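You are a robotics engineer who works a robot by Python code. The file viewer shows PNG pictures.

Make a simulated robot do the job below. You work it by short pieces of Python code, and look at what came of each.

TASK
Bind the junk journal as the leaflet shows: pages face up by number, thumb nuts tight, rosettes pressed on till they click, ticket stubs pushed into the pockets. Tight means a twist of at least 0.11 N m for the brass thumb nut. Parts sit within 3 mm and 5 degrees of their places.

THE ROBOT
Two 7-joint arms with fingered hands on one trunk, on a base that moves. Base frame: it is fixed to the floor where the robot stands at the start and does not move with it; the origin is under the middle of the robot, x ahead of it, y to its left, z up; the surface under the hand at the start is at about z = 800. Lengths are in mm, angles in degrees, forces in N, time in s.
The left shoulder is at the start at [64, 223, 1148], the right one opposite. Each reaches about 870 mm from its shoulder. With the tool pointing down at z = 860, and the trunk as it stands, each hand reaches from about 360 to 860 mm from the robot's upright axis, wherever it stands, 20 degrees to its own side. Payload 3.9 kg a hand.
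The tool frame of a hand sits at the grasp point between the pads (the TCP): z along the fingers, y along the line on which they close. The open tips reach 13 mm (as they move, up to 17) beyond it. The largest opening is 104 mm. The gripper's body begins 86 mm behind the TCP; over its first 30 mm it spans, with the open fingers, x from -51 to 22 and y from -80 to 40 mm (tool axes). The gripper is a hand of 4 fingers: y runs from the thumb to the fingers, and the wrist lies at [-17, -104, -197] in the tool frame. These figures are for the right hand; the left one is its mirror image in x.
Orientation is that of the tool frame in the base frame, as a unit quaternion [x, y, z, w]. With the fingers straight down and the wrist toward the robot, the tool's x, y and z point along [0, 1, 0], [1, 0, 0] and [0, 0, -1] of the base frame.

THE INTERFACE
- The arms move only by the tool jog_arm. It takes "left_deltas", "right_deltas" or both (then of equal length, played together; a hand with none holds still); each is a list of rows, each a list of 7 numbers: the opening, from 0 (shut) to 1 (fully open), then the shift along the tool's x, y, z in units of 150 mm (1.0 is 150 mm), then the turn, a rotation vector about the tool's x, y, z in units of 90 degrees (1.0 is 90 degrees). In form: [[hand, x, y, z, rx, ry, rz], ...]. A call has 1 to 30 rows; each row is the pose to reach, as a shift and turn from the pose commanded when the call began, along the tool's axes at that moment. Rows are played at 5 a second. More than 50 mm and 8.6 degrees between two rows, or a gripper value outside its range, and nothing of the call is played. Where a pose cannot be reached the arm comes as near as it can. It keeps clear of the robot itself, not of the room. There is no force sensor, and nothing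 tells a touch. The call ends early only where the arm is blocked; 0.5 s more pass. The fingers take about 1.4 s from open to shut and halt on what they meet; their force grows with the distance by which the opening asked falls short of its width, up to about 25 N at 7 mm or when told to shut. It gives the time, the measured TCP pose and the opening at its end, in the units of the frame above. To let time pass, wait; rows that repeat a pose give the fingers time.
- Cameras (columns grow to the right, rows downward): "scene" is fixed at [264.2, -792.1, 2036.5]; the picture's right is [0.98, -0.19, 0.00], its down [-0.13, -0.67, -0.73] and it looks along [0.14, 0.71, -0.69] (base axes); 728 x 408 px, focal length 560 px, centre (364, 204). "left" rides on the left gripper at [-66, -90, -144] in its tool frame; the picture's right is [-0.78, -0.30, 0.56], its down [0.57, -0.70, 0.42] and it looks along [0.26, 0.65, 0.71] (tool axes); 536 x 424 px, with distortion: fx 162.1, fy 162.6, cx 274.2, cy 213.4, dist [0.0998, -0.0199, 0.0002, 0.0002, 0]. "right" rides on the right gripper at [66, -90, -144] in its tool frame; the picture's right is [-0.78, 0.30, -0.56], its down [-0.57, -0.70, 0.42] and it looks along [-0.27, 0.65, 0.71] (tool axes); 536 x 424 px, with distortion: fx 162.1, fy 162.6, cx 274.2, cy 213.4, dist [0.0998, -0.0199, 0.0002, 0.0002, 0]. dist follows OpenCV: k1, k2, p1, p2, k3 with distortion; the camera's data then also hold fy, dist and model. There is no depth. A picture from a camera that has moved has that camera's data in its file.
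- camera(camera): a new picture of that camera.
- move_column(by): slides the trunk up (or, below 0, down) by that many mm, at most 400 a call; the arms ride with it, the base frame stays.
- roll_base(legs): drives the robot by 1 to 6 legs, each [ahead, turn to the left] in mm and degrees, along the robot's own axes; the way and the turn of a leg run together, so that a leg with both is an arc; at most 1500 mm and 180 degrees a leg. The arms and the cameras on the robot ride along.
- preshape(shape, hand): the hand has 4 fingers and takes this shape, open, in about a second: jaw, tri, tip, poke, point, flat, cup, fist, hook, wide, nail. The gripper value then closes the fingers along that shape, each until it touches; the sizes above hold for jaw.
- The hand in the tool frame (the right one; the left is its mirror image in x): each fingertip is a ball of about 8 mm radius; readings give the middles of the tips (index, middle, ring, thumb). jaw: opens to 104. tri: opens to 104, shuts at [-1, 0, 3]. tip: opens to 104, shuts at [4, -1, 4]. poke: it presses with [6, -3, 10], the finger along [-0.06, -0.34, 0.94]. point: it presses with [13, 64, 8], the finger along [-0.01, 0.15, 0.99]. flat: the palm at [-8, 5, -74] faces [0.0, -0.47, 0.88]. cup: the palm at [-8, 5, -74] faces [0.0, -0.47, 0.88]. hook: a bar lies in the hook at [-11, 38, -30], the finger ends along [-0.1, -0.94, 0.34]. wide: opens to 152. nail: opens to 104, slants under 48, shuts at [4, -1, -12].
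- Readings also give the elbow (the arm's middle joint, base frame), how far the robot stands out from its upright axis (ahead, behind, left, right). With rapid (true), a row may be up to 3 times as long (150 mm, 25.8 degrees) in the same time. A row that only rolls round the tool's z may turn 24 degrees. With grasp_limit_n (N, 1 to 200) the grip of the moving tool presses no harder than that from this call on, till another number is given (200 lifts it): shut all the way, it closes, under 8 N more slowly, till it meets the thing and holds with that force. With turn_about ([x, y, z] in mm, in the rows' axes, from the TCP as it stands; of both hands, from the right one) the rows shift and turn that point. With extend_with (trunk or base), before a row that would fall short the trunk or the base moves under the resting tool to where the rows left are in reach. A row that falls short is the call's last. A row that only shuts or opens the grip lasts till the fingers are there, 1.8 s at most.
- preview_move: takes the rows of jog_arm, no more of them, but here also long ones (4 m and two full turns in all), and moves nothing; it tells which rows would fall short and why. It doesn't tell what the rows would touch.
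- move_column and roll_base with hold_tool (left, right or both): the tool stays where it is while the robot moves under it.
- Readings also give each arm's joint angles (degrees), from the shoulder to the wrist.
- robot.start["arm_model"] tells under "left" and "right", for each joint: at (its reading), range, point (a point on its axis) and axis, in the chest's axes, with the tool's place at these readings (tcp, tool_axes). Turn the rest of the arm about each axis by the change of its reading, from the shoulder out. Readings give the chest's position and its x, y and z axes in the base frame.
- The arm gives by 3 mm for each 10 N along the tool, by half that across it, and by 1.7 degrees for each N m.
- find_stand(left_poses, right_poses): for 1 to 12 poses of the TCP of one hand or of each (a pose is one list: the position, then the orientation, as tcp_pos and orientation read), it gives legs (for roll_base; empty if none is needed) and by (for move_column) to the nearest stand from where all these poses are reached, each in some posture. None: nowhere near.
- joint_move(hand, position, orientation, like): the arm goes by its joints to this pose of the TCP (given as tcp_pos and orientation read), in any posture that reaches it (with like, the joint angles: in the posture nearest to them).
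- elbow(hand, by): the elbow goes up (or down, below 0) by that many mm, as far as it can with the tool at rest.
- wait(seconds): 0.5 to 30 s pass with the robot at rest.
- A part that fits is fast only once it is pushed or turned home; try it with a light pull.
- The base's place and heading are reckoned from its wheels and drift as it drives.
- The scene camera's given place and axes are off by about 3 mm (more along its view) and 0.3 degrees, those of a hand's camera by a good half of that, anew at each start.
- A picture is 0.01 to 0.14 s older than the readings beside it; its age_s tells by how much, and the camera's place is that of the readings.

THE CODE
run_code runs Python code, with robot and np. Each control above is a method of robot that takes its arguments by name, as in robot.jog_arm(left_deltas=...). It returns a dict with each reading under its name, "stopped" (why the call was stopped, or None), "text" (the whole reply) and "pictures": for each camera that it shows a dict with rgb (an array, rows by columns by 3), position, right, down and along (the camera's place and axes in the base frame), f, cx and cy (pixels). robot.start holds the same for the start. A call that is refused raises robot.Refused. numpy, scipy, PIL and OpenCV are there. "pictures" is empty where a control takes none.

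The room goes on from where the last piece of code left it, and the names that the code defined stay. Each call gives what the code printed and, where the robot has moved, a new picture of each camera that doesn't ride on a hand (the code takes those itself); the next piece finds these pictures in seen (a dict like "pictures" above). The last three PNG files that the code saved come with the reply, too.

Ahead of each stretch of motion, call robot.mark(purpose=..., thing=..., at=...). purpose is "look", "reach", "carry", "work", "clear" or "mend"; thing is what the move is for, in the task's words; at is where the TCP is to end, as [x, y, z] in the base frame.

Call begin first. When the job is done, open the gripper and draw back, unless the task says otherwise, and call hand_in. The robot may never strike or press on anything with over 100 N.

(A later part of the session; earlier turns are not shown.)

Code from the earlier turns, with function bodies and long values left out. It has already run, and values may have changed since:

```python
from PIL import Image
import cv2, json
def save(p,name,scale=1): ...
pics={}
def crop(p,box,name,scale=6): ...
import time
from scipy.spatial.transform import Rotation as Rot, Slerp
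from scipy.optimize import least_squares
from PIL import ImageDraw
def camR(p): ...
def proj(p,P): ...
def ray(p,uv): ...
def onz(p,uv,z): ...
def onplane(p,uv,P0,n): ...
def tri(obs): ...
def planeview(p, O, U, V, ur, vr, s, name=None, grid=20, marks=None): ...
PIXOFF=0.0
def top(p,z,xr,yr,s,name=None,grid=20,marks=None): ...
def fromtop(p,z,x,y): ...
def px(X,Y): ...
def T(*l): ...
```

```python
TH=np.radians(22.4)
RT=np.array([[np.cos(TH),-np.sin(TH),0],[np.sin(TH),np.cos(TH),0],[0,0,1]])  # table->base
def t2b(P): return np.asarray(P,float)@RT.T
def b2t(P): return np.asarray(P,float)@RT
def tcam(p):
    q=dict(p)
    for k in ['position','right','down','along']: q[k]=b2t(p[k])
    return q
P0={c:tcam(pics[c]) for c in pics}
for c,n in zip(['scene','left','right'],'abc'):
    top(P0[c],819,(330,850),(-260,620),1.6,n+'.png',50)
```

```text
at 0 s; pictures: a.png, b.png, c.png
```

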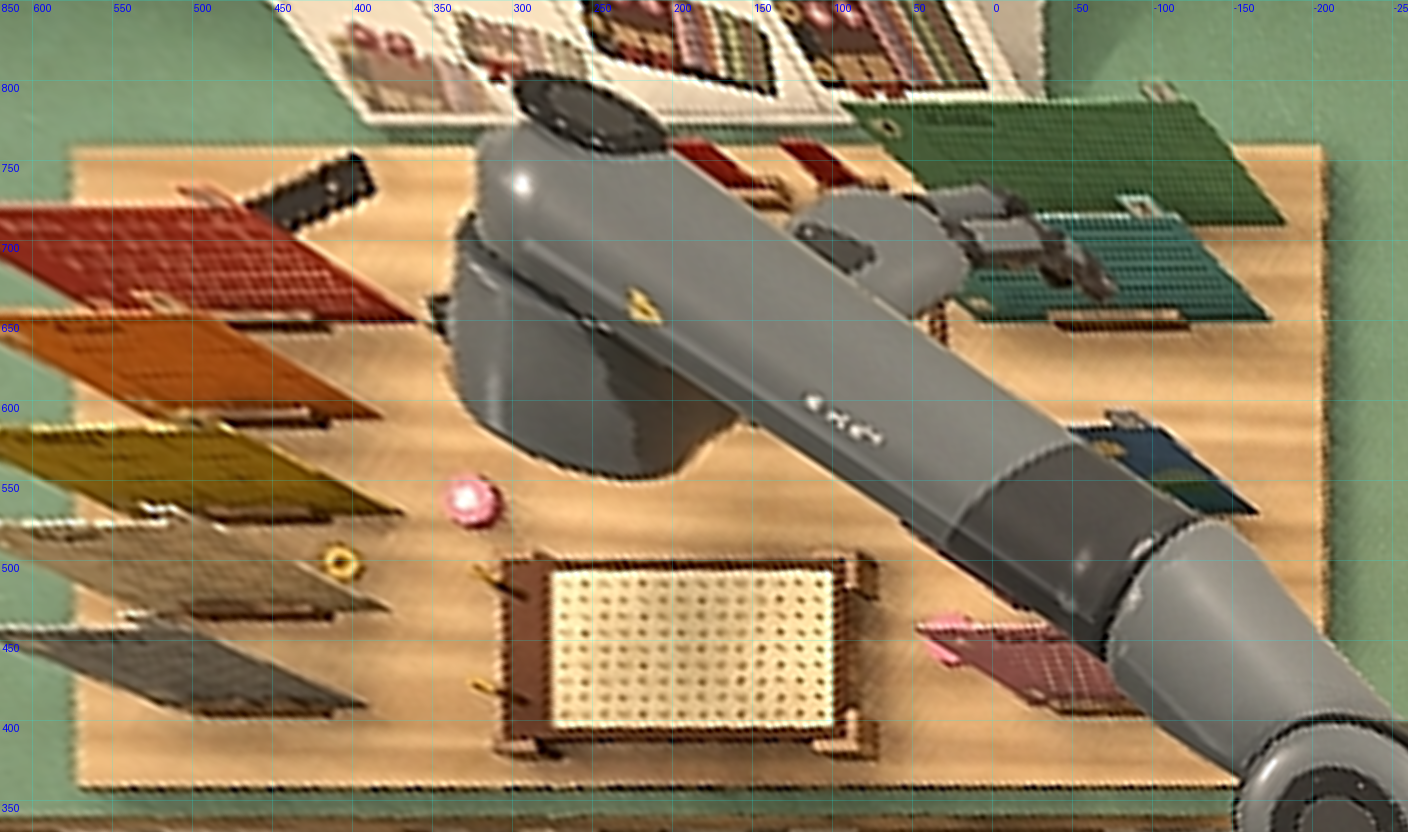

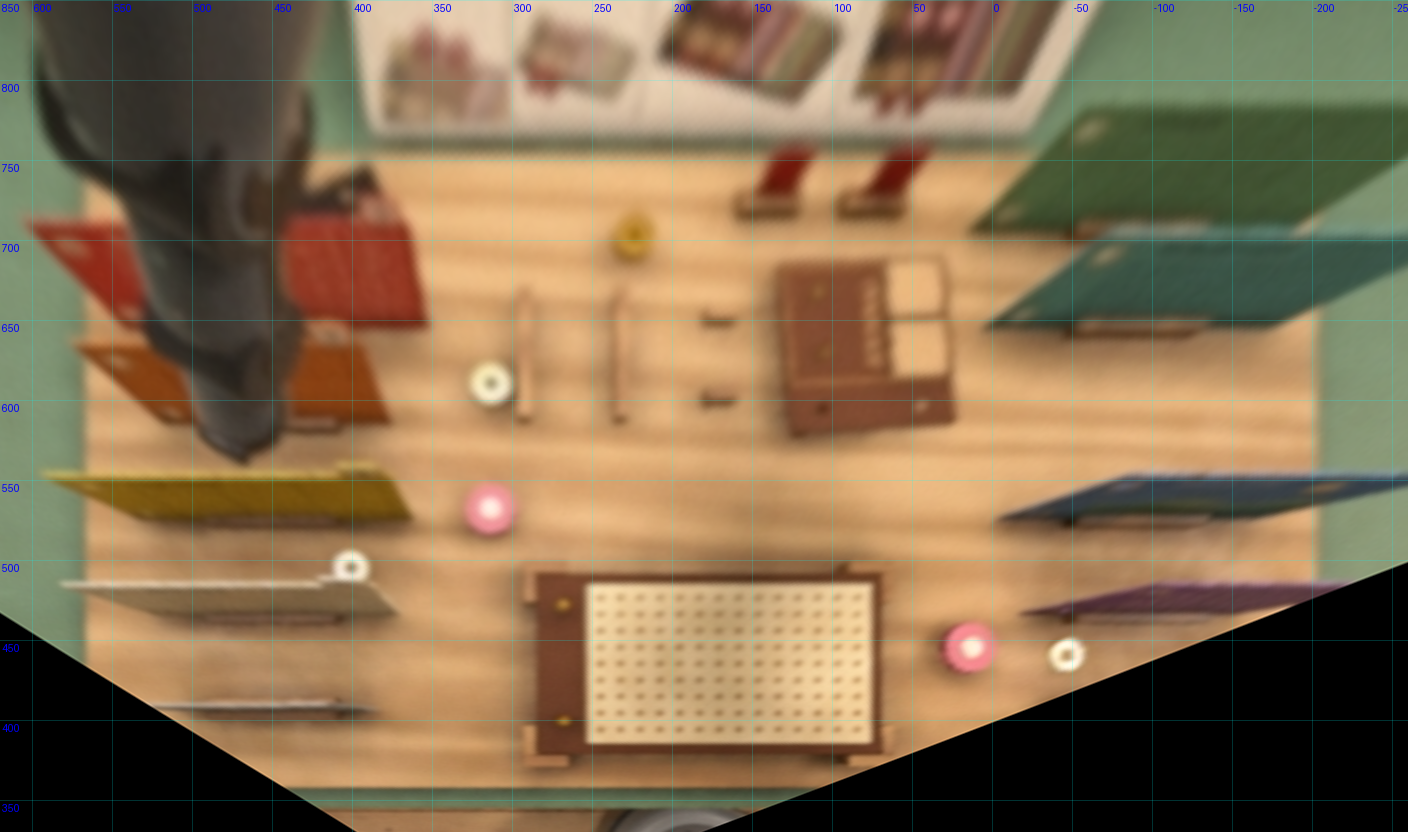

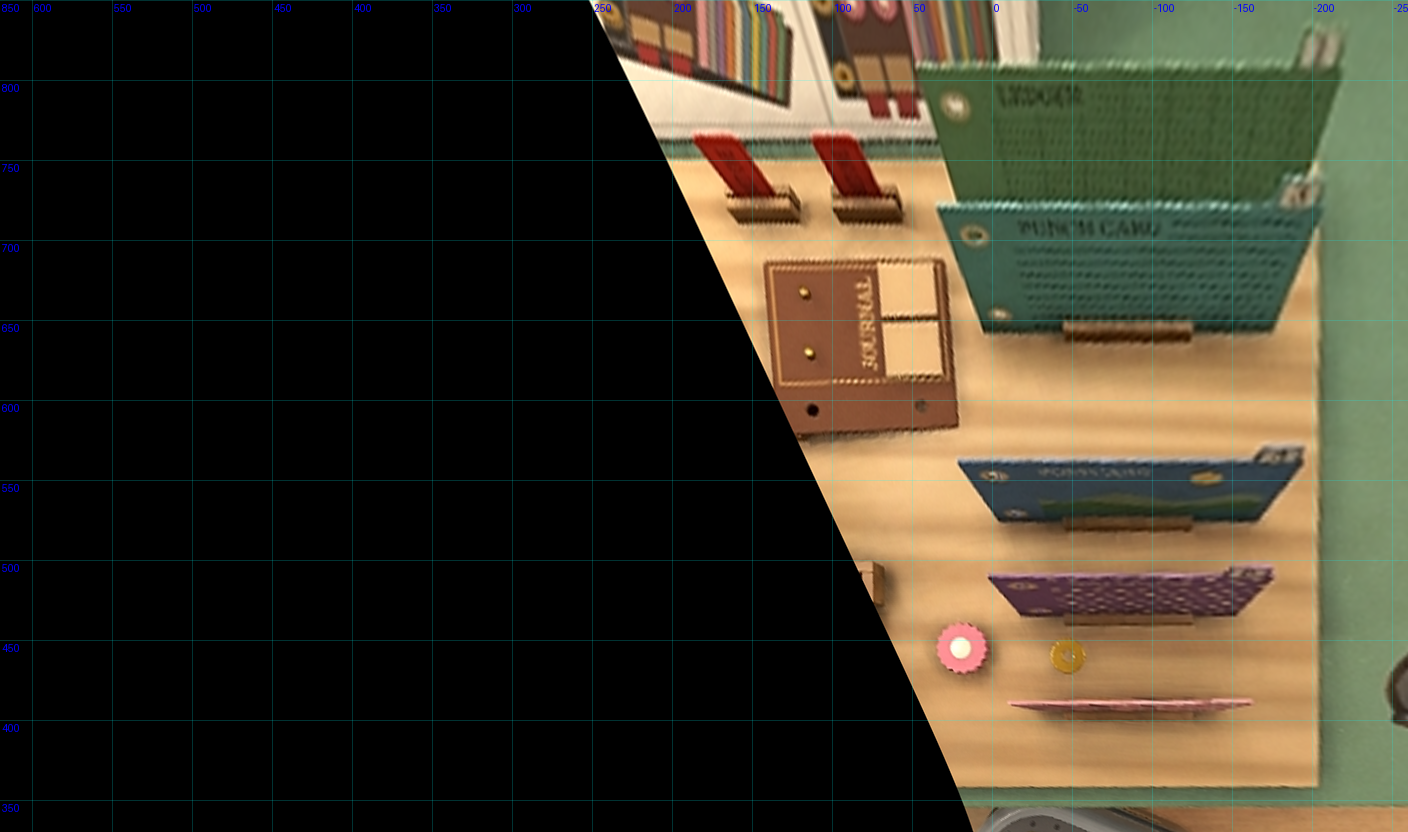

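```python
AM=robot.start['arm_model']
def rotm(ax,deg):
    ax=np.asarray(ax,float); return Rot.from_rotvec(ax/np.linalg.norm(ax)*np.radians(deg)).as_matrix()
def _rod(k,t):
    K=np.array([[0,-k[2],k[1]],[k[2],0,-k[0]],[-k[1],k[0],0]]); return np.eye(3)+np.sin(t)*K+(1-np.cos(t))*K@K
for h in AM:
    AM[h]['A']=np.array(AM[h]['axis'])/np.linalg.norm(AM[h]['axis'],axis=1)[:,None]; AM[h]['Pt']=np.array(AM[h]['point']); AM[h]['rg']=np.array(AM[h]['range'])
def fk(h,q):
    m=AM[h]; R=np.eye(3); t=np.zeros(3); pts=[]; axs=[]
    for i in range(7):
        pts.append(R@m['Pt'][i]+t); axs.append(R@m['A'][i])
        Ri=_rod(m['A'][i],np.radians(q[i]-m['at'][i])); ti=m['Pt'][i]-Ri@m['Pt'][i]
        t=R@ti+t; R=R@Ri
    return R@np.array(m['tcp'])+t, R@np.array(m['tool_axes']).T, np.array(pts), np.array(axs)
def ik(h,p,R,q0,it=80,center=0.15):
    m=AM[h]; q=np.array(q0,float); lo,hi=m['rg'].T; mid=(lo+hi)/2; half=(hi-lo)/2
    for k in range(it):
        pp,RR,pts,axs=fk(h,q)
        e=np.r_[(p-pp)/300,Rot.from_matrix(R@RR.T).as_rotvec()]
        J=np.vstack([np.cross(axs,pp-pts).T/300,axs.T])
        Ji=J.T@np.linalg.inv(J@J.T+1e-3*np.eye(6))
        g=-((q-mid)/half)**5*center*(k<it-12)
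        dq=Ji@e+(np.eye(7)-np.linalg.pinv(J)@J)@g
        n=np.abs(dq).max()
        if n>0.3: dq*=0.3/n
        q=np.clip(q+np.degrees(dq),lo,hi)
    pp,RR,pts,axs=fk(h,q)
    err=np.linalg.norm(p-pp)+300*np.linalg.norm(Rot.from_matrix(R@RR.T).as_rotvec())
    return q,err,np.min(np.minimum(q-lo,hi-q)),pts
def ikT(h,p,R,stand,q0,**k):
    # stand=(a,b,heading,chest z) in table frame
    Rz=rotm([0,0,1],stand[2]); c=np.array([stand[0],stand[1],stand[3]])
    q,e,mg,pts=ik(h,Rz.T@(np.asarray(p)-c),Rz.T@R,q0,**k)
    return q,e,mg,pts@Rz.T+c
RDOWN=np.array([[0,1,0],[1,0,0],[0,0,-1.]]).T
def Rpick(phi): return rotm([1,0,0],90-phi)@RDOWN
def lay(tilt): return rotm([1,0,0],-tilt)@rotm([0,1,0],90)
print(Rpick(60), lay(12)@Rpick(60))
PG={'green':(708,-85,203),'red':(647,450,194),'teal':(646,-85,181),'yellow':(527,450,172),'blue':(526,-85,163),'cream':(467,450,154),'orange':(587,450,145),'purple':(467,-85,136),'grey':(408,450,127),'pink':(408,-85,118)}
def poses(phi,tilt=12,lev=85):
    out={}
    for n in ['green','red','pink','grey']:
        a,b,L=PG[n]; out[n]=(np.array([a,b+L/2-13-lev,902]),Rpick(phi))
        out[n+'up']=(np.array([a,b+L/2-13-lev,1010]),Rpick(phi))
    out['place']=(np.array([434.5,272,866])+lay(tilt)@np.array([0,-lev,34]),lay(tilt)@Rpick(phi))
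    return out
q0=np.array(AM['right']['at'])
t0=time.time()
for phi in [45,60,75]:
  for st in [(40,150,0,1150),(40,250,0,1150),(40,200,20,1150),(40,200,20,1250),(40,120,30,1200),(40,250,30,1250),(0,0,25,1150)]:
    s=''
    for n,(p,R) in poses(phi).items():
        if n.endswith('up'): continue
        q,e,mg,pts=ikT('right',p,R,st,q0,it=50)
        s+=' %s:%d/%d'%(n,e,mg)
    print(phi,st,s,q.round(),pts[3].round())
print(time.time()-t0)
```

```text
[[ 0.    1.    0.  ]
 [ 0.87  0.    0.5 ]
 [ 0.5   0.   -0.87]] [[ 0.5   0.   -0.87]
 [ 0.85 -0.21  0.49]
 [-0.18 -0.98 -0.1 ]]
45 (40, 150, 0, 1150)  green:24/0 red:0/31 pink:127/0 grey:0/14 place:0/30 [ 61.  41. -73.  76. -60.  84. -93.] [ 374. -194. 1068.]
45 (40, 250, 0, 1150)  green:109/0 red:0/33 pink:167/0 grey:0/5 place:0/27 [  58.   55.  -73.   81.  -57.   87. -101.] [ 341. -155. 1089.]
45 (40, 200, 20, 1150)  green:444/0 red:0/21 pink:328/0 grey:0/6 place:0/36 [ 35.  78. -56.  98. -55.  78. -96.] [ 385. -193. 1105.]
45 (40, 200, 20, 1250)  green:0/17 red:0/8 pink:0/26 grey:2/0 place:0/40 [  31.   67.  -61.   86.  -61.   74. -104.] [ 387. -173. 1153.]
45 (40, 120, 30, 1200)  green:0/11 red:0/12 pink:0/14 grey:0/8 place:0/45 [ 26.  75. -53.  97. -58.  69. -93.] [ 432. -217. 1129.]
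45 (40, 250, 30, 1250)  green:0/14 red:0/8 pink:0/32 grey:41/0 place:0/47 [  12.   87.  -55.   94.  -48.   68. -117.] [ 396. -132. 1217.]
45 (0, 0, 25, 1150)  green:0/15 red:0/35 pink:0/1 grey:0/23 place:0/37 [ 51.  51. -60.  77. -62.  77. -82.] [ 433. -237. 1054.]
60 (40, 150, 0, 1150)  green:0/6 red:0/24 pink:52/0 grey:0/33 place:0/20 [  70.   32.  -83.   62.  -53.   94. -107.] [ 400. -142. 1088.]
60 (40, 250, 0, 1150)  green:65/0 red:0/44 pink:126/0 grey:0/23 place:0/18 [  68.   47.  -85.   70.  -53.   96. -114.] [ 377. -110. 1106.]
60 (40, 200, 20, 1150)  green:303/0 red:0/34 pink:334/0 grey:0/18 place:0/26 [  49.   71.  -69.   88.  -54.   89. -107.] [ 422. -155. 1107.]
60 (40, 200, 20, 1250)  green:84/0 red:0/24 pink:0/18 grey:0/14 place:0/29 [  43.   61.  -71.   76.  -60.   85. -114.] [ 421. -130. 1154.]
60 (40, 120, 30, 1200)  green:205/0 red:0/30 pink:0/5 grey:0/26 place:0/33 [  38.   69.  -64.   87.  -56.   82. -104.] [ 462. -176. 1124.]
60 (40, 250, 30, 1250)  green:4/0 red:0/17 pink:0/22 grey:0/5 place:0/33 [  25.   80.  -62.   85.  -55.   81. -122.] [ 423. -102. 1194.]
60 (0, 0, 25, 1150)  green:0/32 red:0/16 pink:84/0 grey:0/37 place:0/26 [ 60.  44. -71.  63. -55.  89. -98.] [ 448. -184. 1071.]
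75 (40, 150, 0, 1150)  green:0/19 red:0/13 pink:0/4 grey:0/27 place:0/9 [  77.   21.  -93.   46.  -49.  105. -123.] [ 412.  -79. 1098.]
75 (40, 250, 0, 1150)  green:5/0 red:0/38 pink:88/0 grey:0/32 place:0/10 [  76.   37.  -95.   58.  -51.  105. -128.] [ 402.  -58. 1116.]
75 (40, 200, 20, 1150)  green:23/0 red:0/45 pink:354/0 grey:0/28 place:0/17 [  61.   63.  -83.   79.  -52.   97. -118.] [ 453. -108. 1116.]
75 (40, 200, 20, 1250)  green:0/2 red:0/38 pink:0/9 grey:0/33 place:0/20 [  53.   53.  -82.   66.  -59.   94. -125.] [ 450.  -80. 1159.]
75 (40, 120, 30, 1200)  green:0/17 red:0/43 pink:22/0 grey:0/38 place:0/23 [  50.   62.  -76.   76.  -55.   91. -115.] [ 487. -126. 1129.]
75 (40, 250, 30, 1250)  green:0/5 red:0/29 pink:0/14 grey:0/17 place:0/23 [  37.   73.  -73.   77.  -58.   91. -129.] [ 453.  -63. 1184.]
75 (0, 0, 25, 1150)  green:0/47 red:93/0 pink:206/0 grey:0/31 place:0/13 [  69.   33.  -82.   45.  -49.  101. -114.] [ 450. -118. 1083.]
2.544910192489624
at 0 s; pictures: none, as the robot has not moved
```

```python
print(tri([(pics['right'],(41,419)),(pics['scene'],(278,409))]))
top(P0['right'],250,(0,600),(-500,600),1.1,'a.png',50)
top(P0['left'],250,(0,600),(-400,700),1.1,'b.png',50)
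crop(pics['scene'],(180,170,580,408),'c.png',3.5)
```

```text
(array([156.35, 123.72, 270.62]), [array([-0.6,  0.4]), array([1.4, 0.5])])
at 0 s; pictures: a.png, b.png, c.png
```

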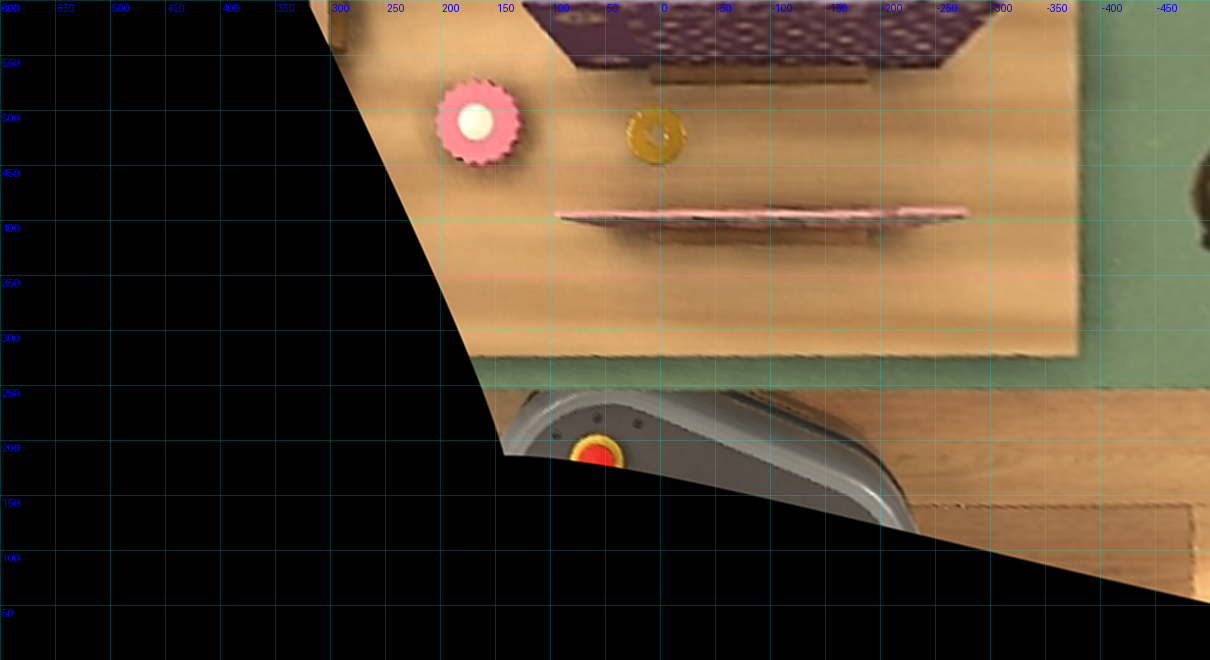

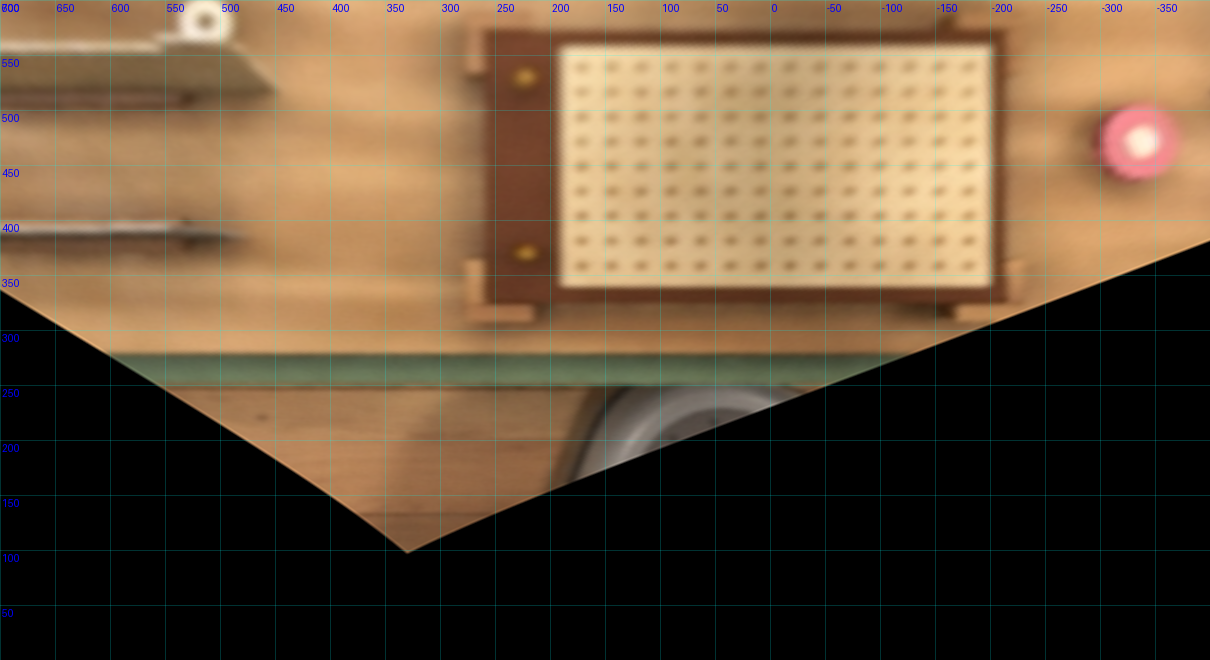

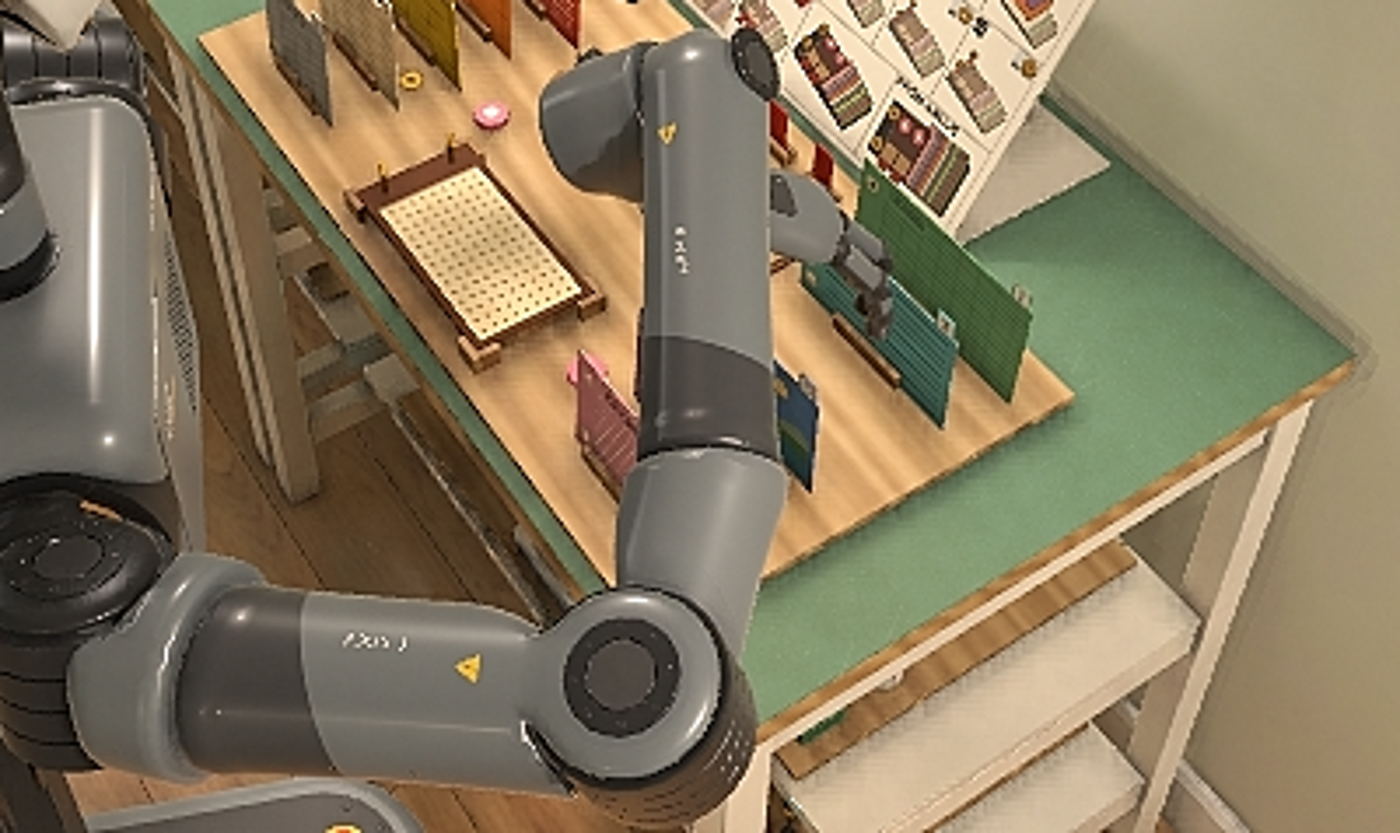

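```python
qs=np.array([55,55,-78,72,-56,92,-115.])
res=[]
t0=time.time()
for phi in [60,70,80]:
  PS=poses(phi)
  for a in [40,75]:
   for b in [60,110,160]:
    for hd in [0,12,24]:
     for z in [1200,1270,1340]:
        ms=[]
        for n,(p,R) in PS.items():
            q,e,mg,pts=ikT('right',p,R,(a,b,hd,z),qs,it=45,center=0.2)
            ms.append(mg if e<1 else -e)
        res.append((min(ms),phi,a,b,hd,z,np.round(ms)))
res.sort(key=lambda r:-r[0])
print(list(PS))
for r in res[:30]: print(r)
print(time.time()-t0)
```

```text
['green', 'greenup', 'red', 'redup', 'pink', 'pinkup', 'grey', 'greyup', 'place']
(np.float64(0.9258689654373313), 60, 40, 110, 0, 1200, array([10., 17.,  7., 18., 12.,  1., 21., 31., 24.]))
(np.float64(0.8959346279972067), 80, 40, 160, 0, 1200, array([23., 21.,  6., 15.,  5.,  1., 22., 31.,  7.]))
(np.float64(0.47466013506142346), 70, 75, 160, 0, 1340, array([ 2., 15.,  0., 18., 25.,  9., 12., 20., 18.]))
(np.float64(-1.0531798572529036), 70, 40, 160, 0, 1200, array([11., 15., 17., 25.,  4., -1., 26., 36., 16.]))
(np.float64(-1.9106588583370943), 70, 40, 160, 0, 1270, array([ 5., 13.,  7., 20., 14., -2., 20., 29., 15.]))
(np.float64(-17.118459343741847), 80, 40, 160, 12, 1270, array([ 29.,  25.,  25.,  34.,   6., -17.,  27.,  37.,  15.]))
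(np.float64(-21.224718831873414), 80, 40, 160, 0, 1270, array([ 23.,  23., -21.,  10.,   9.,   4.,  16.,  25., -11.]))
(np.float64(-23.11243018607511), 70, 40, 110, 12, 1270, array([ 24.,  26.,  18.,  29.,  -6., -23.,  23.,  33.,  22.]))
(np.float64(-24.85730626505159), 70, 40, 110, 0, 1200, array([ 23.,  24., -25.,   7.,   4., -12.,  18.,  27.,  15.]))
(np.float64(-25.65918064920242), 70, 40, 110, 12, 1340, array([ 16.,  25., -26.,  23.,   6.,   3.,  17.,  26.,  16.]))
(np.float64(-27.575863017302773), 60, 75, 60, 12, 1340, array([ 14.,  31., -28.,  19.,  16.,   1.,   9.,  18.,  35.]))
(np.float64(-28.01268402292931), 60, 75, 110, 0, 1200, array([ 15.,  21.,  14.,  22.,   6., -28.,  19.,  29.,  28.]))
(np.float64(-28.384669739000948), 60, 75, 110, 12, 1340, array([-25.,  12.,  18.,  31., -28.,   8.,  16.,  25.,  35.]))
(np.float64(-29.276032748312623), 80, 75, 160, 0, 1270, array([ 33.,  29.,   4.,  16.,   1., -29.,  13.,  23.,  12.]))
(np.float64(-35.44694322767012), 60, 75, 110, 0, 1270, array([  7.,  18.,   4.,  17.,  13., -35.,  12.,  22.,  29.]))
(np.float64(-38.16926867559211), 80, 75, 160, 12, 1270, array([ 39.,  30.,  27.,  36.,   4., -38.,  23.,  33.,  20.]))
(np.float64(-38.226525489268106), 70, 75, 160, 0, 1270, array([ 12.,  18.,  14.,  24., -13., -38.,  17.,  27.,  21.]))
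(np.float64(-46.62215093330424), 60, 75, 110, 24, 1340, array([-47.,   8.,  25.,  33.,   0.,   9.,  20.,  30.,  41.]))
(np.float64(-46.66843924917475), 80, 75, 160, 0, 1200, array([ 30.,  26.,  13.,  21., -16., -47.,  19.,  29.,  13.]))
(np.float64(-54.72755379226791), 70, 75, 160, 0, 1200, array([ 16.,  19.,  21.,  28.,   6., -55.,  23.,  34.,  21.]))
(np.float64(-55.72818274442002), 60, 40, 110, 12, 1340, array([-56.,   8.,   8.,  29.,  19.,  12.,  19.,  29.,  30.]))
(np.float64(-55.73442198034032), 70, 75, 110, 12, 1270, array([ 36.,  31.,  22.,  32., -23., -56.,  20.,  30.,  27.]))
(np.float64(-57.954050250659066), 60, 40, 60, 12, 1200, array([ 24.,  28.,  18.,  27.,   1., -58.,  24.,  34.,  30.]))
(np.float64(-62.36513077641826), 70, 40, 60, 24, 1270, array([ 49.,  38.,  28.,  39., -20., -62.,  28.,  38.,  28.]))
(np.float64(-66.59376429314563), 60, 40, 110, 24, 1340, array([-67.,   5.,  31.,  37.,  23.,  12.,  18.,  27.,  37.]))
(np.float64(-68.21052644820713), 60, 40, 110, 0, 1270, array([  1.,  13., -68.,  12.,  14.,  -7.,  15.,  24.,  24.]))
(np.float64(-73.25349423946263), 80, 40, 110, 24, 1270, array([ 49.,  36.,  35.,  44., -12., -73.,  32.,  40.,  21.]))
(np.float64(-75.54330255876246), 70, 40, 110, 12, 1200, array([ 26.,  25.,  26.,  34.,   1., -76.,  29.,  39.,  22.]))
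(np.float64(-81.37710894957281), 60, 40, 160, 0, 1270, array([-55.,   3.,  15.,  26.,  17., -81.,  21.,  33.,  24.]))
(np.float64(-83.97654341548801), 70, 40, 110, 0, 1270, array([ 19.,  24., -84., -40.,  11.,   3.,  12.,  21.,  -3.]))
41.60649633407593
at 0 s; pictures: none, as the robot has not moved
```

```python
def bestik(h,p,R,st,q0,n=3):
    best=None
    for c in [0.05,0.15]:
        q,e,mg,pts=ikT(h,p,R,st,q0,it=60,center=c)
        s=mg if e<1 else -e
        if best is None or s>best[0]: best=(s,q,pts)
    return best
for st in [(40,160,0,1230),(40,220,0,1230),(20,160,12,1250),(40,160,0,1300)]:
    print(st)
    for n,(p,R) in poses(70,15).items():
        s,q,pts=bestik('right',p,R,st,qs); print('  ',n,round(s),q.round(),pts[3].round())
```

```text
(40, 160, 0, 1230)
   green 9 [  49.   65.  -62.   72.  -87.   33. -163.] [ 297. -287. 1172.]
   greenup 14 [  57.   73.  -59.   79.  -86.   43. -158.] [ 291. -300. 1221.]
   red 13 [  89.  -10.  -91.   29. -110.   41. -102.] [ 375.   90. 1197.]
   redup 23 [  99.   -0.  -87.   42. -105.   50. -101.] [ 394.   66. 1261.]
   pink 14 [  38.  117.  -78.  130. -116.    4. -125.] [ 115. -333. 1338.]
   pinkup -3 [  87.  138. -117.  138.  -77.   25. -172.] [   4. -310. 1319.]
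   grey 25 [  99.    2.  -95.   91. -132.   67.  -48.] [ 399.   55. 1259.]
   greyup 33 [ 110.   10.  -87.   97. -119.   70.  -54.] [ 396.   34. 1330.]
   place 15 [  71.   18.  -94.   40.  -53.  100. -123.] [ 401.  -64. 1141.]
(40, 220, 0, 1230)
   green -29 [  38.   62.  -43.   67.  -87.   40. -172.] [ 273. -231. 1138.]
   greenup 2 [  47.   73.  -47.   74.  -83.   47. -170.] [ 272. -249. 1199.]
   red 29 [  89.    6.  -94.   51. -116.   42.  -91.] [ 408.   82. 1219.]
   redup 37 [  98.   14.  -88.   60. -109.   50.  -95.] [ 414.   60. 1275.]
   pink -199 [ 122.  147. -147.  120.  -81.   30. -172.] [  -5. -249. 1221.]
   pinkup -68 [ 113.  147. -135.  129.  -80.   43. -172.] [ -18. -245. 1245.]
   grey 33 [ 106.   10. -102.  103. -131.   63.  -38.] [ 403.   90. 1303.]
   greyup 35 [ 114.   20.  -92.  109. -118.   65.  -48.] [ 394.   53. 1365.]
   place 16 [  70.   28.  -95.   48.  -54.   99. -126.] [ 399.  -54. 1151.]
(20, 160, 12, 1250)
   green 5 [  29.   75.  -46.   75.  -84.   30. -167.] [ 299. -278. 1187.]
   greenup 11 [  37.   87.  -48.   83.  -80.   37. -161.] [ 292. -292. 1251.]
   red 32 [  86.    9.  -96.   45. -116.   42.  -89.] [ 417.   82. 1226.]
   redup 41 [  95.   18.  -90.   56. -111.   51.  -91.] [ 429.   57. 1285.]
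   pink 17 [  28.  124.  -88.  127.  -94.  -14. -147.] [ 173. -299. 1384.]
   pinkup -103 [  88.  147. -127.  138.  -76.   28. -172.] [  38. -294. 1326.]
   grey 34 [ 102.   11. -105.   96. -129.   63.  -36.] [ 411.   98. 1307.]
   greyup 41 [ 111.   21.  -97.  103. -118.   67.  -45.] [ 410.   63. 1372.]
   place 19 [  64.   35.  -90.   49.  -54.   96. -122.] [ 421.  -75. 1157.]
(40, 160, 0, 1300)
   green 1 [  43.   57.  -59.   64.  -87.   28. -171.] [ 299. -267. 1197.]
   greenup 11 [  52.   68.  -61.   76.  -87.   36. -161.] [ 295. -293. 1261.]
   red -4 [  75.  -22.  -49.    8. -151.   35. -116.] [ 336.  124. 1222.]
   redup 18 [  93.   -5.  -90.   35. -109.   45. -100.] [ 385.   79. 1291.]
   pink 23 [ -17.   99.  -25.  121. -132.   10. -118.] [ 113. -352. 1327.]
   pinkup 2 [  73.  125. -116.  133.  -80.    8. -170.] [  66. -328. 1403.]
   grey 20 [  90.   -3. -101.   84. -140.   64.  -46.] [ 391.   64. 1278.]
   greyup 28 [ 103.    5.  -93.   94. -127.   68.  -49.] [ 399.   48. 1356.]
   place 9 [  64.    2.  -97.   11.  -55.  103. -137.] [ 371.    4. 1164.]
at 0 s; pictures: none, as the robot has not moved
```

```python
def score(q,e,mg): return -e if e>1 else min(mg,abs(q[5])+3)
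def pagepose(n,phi,lev=88,up=0):
    a,b,L=PG[n]; return np.array([a,b+L/2-13-lev,902+up]),Rpick(phi)
def placepose(phi,tilt=15,lev=88,z=866): return np.array([434.5,272,z])+lay(tilt)@np.array([0,-lev,34]),lay(tilt)@Rpick(phi)
t0=time.time()
for phi in [65,78]:
  for st in [(70,110,12),(40,110,12),(70,110,0),(70,60,15),(40,60,15),(70,150,10),(30,30,20)]:
    line=''
    for z in [1200,1270,1340,1410]:
        line+=' |%d'%z
        for n in ['place','green','red','blue','purple','pink','grey']:
            ss=[]
            for p,R in ([placepose(phi)] if n=='place' else [pagepose(n,phi),pagepose(n,phi,up=50)]):
                q,e,mg,pts=ikT('right',p,R,st+(z,),qs,it=45,center=0.08); ss.append(score(q,e,mg))
            line+=' %3d'%max(-9,min(ss))
    print(phi,st,line)
print(time.time()-t0)
```

```text
65 (70, 110, 12)  |1200  27  20  32   9  -1  -9  30 |1270  28  16  25   5  -9  -9  25 |1340  29   6  15  10  -9  -9  18 |1410   9  -9  -9  11   9   2  12
65 (40, 110, 12)  |1200  23  15  30   8   5  -9  33 |1270  25  10  22   9  -9  -9  25 |1340  24   0  -2  13  -9  -9  18 |1410  -9  -9  -9   9   9   7  12
65 (70, 110, 0)  |1200  21  20  10  18   8   0  19 |1270  22  15  -9  19  12  -9  14 |1340  11   3  -9  17  16   8   8 |1410  -9  -9  -9  13  12  10   3
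65 (70, 60, 15)  |1200  28  24  25   5  -9  -9  25 |1270  30  18  16   1  -9  -9  19 |1340  30  11  -9   2  -9  -9  14 |1410  -9   9  -9  10   8   0   7
65 (40, 60, 15)  |1200  25  26  22  11   1  -9  28 |1270  26  19   3  12  -9  -9  22 |1340  23  15  -9  11  -9  -9  16 |1410  -9  -9  -9  13  11   5   9
65 (70, 150, 10)  |1200  25   8  37  -9  -9  -9  30 |1270  27   3  31   7  11  -9  21 |1340  28  -9  23   6  18  16  14 |1410  17  -9   2   3   6   7   9
65 (30, 30, 20)  |1200  26  24  20   8  -9  -9  29 |1270  27  18  -9   4  -9  -9  23 |1340  21  11  -9   3  -9  -9  17 |1410  -9   9  -9   8   5  -2   9
78 (70, 110, 12)  |1200  17  35  23   6  -9  -9  25 |1270  18  29  15   9  -9  -9  19 |1340  17  24  -9   3  -9  -9  14 |1410  -9  19  -9   2  -9  -9   8
78 (40, 110, 12)  |1200  13  33  20  12   2  -9  27 |1270  13  29   7  15   4  -9  22 |1340  -9  22  -9   9  -5  -9  16 |1410  -9  14  -9   5  -1  -9  10
78 (70, 110, 0)  |1200  10  35  -9  13   3  -9  13 |1270   8  32  -9  17   6  -9   8 |1340  -9  25  -9  14   6  -2   2 |1410  -9  17  -9   8   2   0  -9
78 (70, 60, 15)  |1200  17  39  12   2  -9  -9  20 |1270  18  34  -9   5  -9  -9  14 |1340   4  30  -9   0  -9  -9   8 |1410  -9  26  -9  -9  -9  -9   2
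78 (40, 60, 15)  |1200  13  38  -9   8  -9  -9  22 |1270  13  33  -9  11  -2  -9  16 |1340  -9  27  -9   4  -9  -9  10 |1410  -9  21  -9  -3  -9  -9   3
78 (70, 150, 10)  |1200  16  28  30  11   3  -9  29 |1270  17  26  23  14  -6  -9  24 |1340  17  19  14   7  -9  -9  18 |1410  -9  11  -9   6   1  -9  13
78 (30, 30, 20)  |1200  14  39  -9   6  -9  -9  23 |1270  12  34  -9   9  -9  -9  17 |1340  -9  29  -9   2  -9  -9  11 |1410  -9  24  -9  -9  -9  -9   2
15.869328260421753
at 0 s; pictures: none, as the robot has not moved
```

```python
ST={}
def upd(r):
    global ST
    ST=dict(ST); ST.update({k:v for k,v in r.items() if k!='pictures'})
    if r.get('stopped'): print('STOPPED:',r['stopped'])
    return r
upd(robot.start)
robot.mark(purpose='reach',thing='pages in the racks',at=[float(v) for v in t2b([554,256,1068])])
cur=b2t([1.4,-0.9,0]); d=np.array([60,150])-cur[:2]; h=np.degrees(np.arctan2(d[1],d[0]))
r=upd(robot.roll_base(legs=[[0,float(h+22.2)],[float(np.linalg.norm(d)),0],[0,float(10-h)]]))
print(r['text'])
def snap(c):
    return robot.camera(camera=c)['pictures'][c]
V={}
V['r1']=snap('right'); V['l1']=snap('left'); V['s1']=snap('scene')
save(V['r1'],'a.png',2); save(V['l1'],'b.png',2)
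```

```text
clock: 8.2
left_tcp_pos: [41.7, 790.5, 1151.8]
left_orientation: [0.485, 0.875, -0.001, 0.001]
left_finger_gap: 103.7
left_shape: jaw
left_fingertips: [[-11.9, 58.6, 3.0], [10.8, 59.8, 4.3], [35.3, 60.5, 0.6], [0.2, -60.1, 0.6]]
left_joint angles: [-16.0, 70.3, 63.8, 121.5, 88.2, -103.8, 11.4]
left_elbow: [-235.0, 608.4, 1075.7]
right_tcp_pos: [422.0, 447.6, 1070.2]
right_orientation: [0.485, 0.874, 0.0, 0.0]
right_finger_gap: 103.7
right_shape: jaw
right_fingertips: [[12.6, 58.8, 2.4], [-11.3, 60.0, 4.3], [-34.4, 60.2, 0.2], [0.2, -60.1, 1.7]]
right_joint angles: [89.7, 48.1, -58.8, 105.4, -113.4, 93.5, -107.2]
right_elbow: [475.5, 67.2, 1220.1]
trunk travel left (down, up): [-600.0, 340.0]
robot x, y, heading: [2.9, 167.4, 32.0]
stands out: [583.0, 244.0, 567.0, 399.0]
chest position: [2.8, 163.5, 1147.3]
chest axes: [[0.8487, 0.5288, -0.0002], [-0.5288, 0.8487, 0.0001], [0.0002, 0.0001, 1.0]]
at 8 s; pictures: scene, a.png, b.png
```

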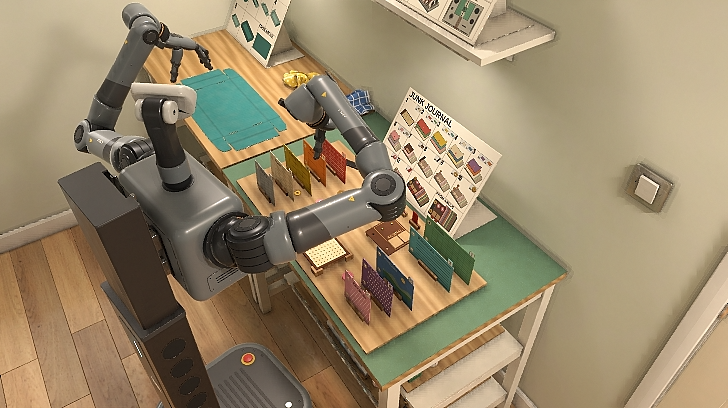

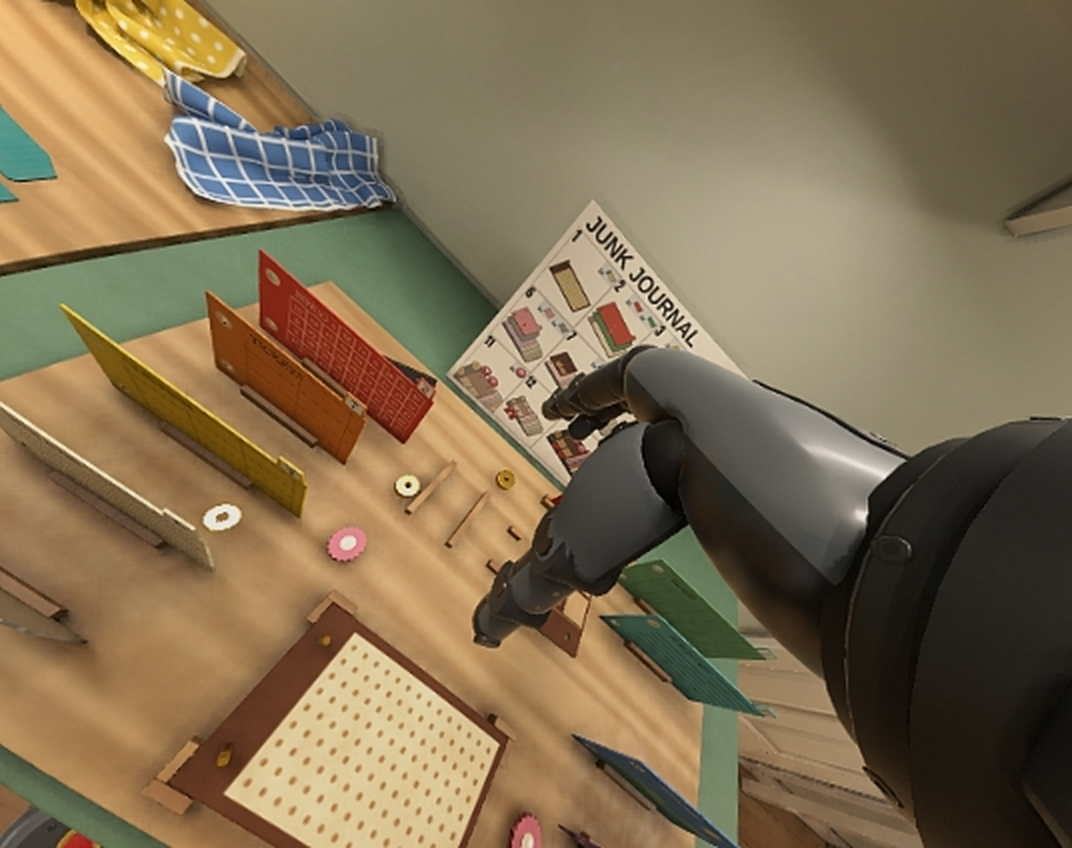

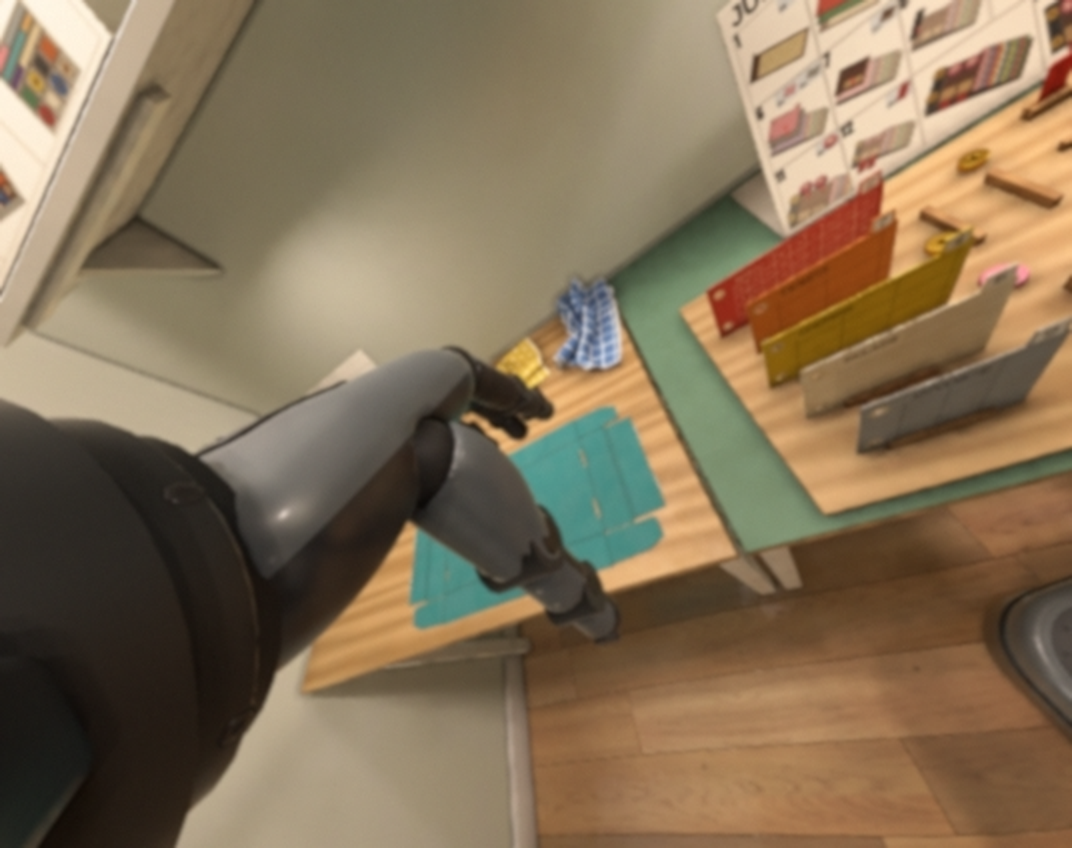

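```python
W={k:tcam(v) for k,v in V.items()}
W['r0']=P0['right']; W['l0']=P0['left']; W['s0']=P0['scene']
print(W['r1']['position'])
top(W['r1'],819,(330,800),(-260,620),1.6,'a.png',50)
top(W['r1'],840,(365,515),(60,320),5,'b.png',10)
top(W['s1'],819,(330,850),(-260,620),1.6,'c.png',50)
```

```text
[ 460.24  302.87 1212.5 ]
at 8 s; pictures: a.png, b.png, c.png
```

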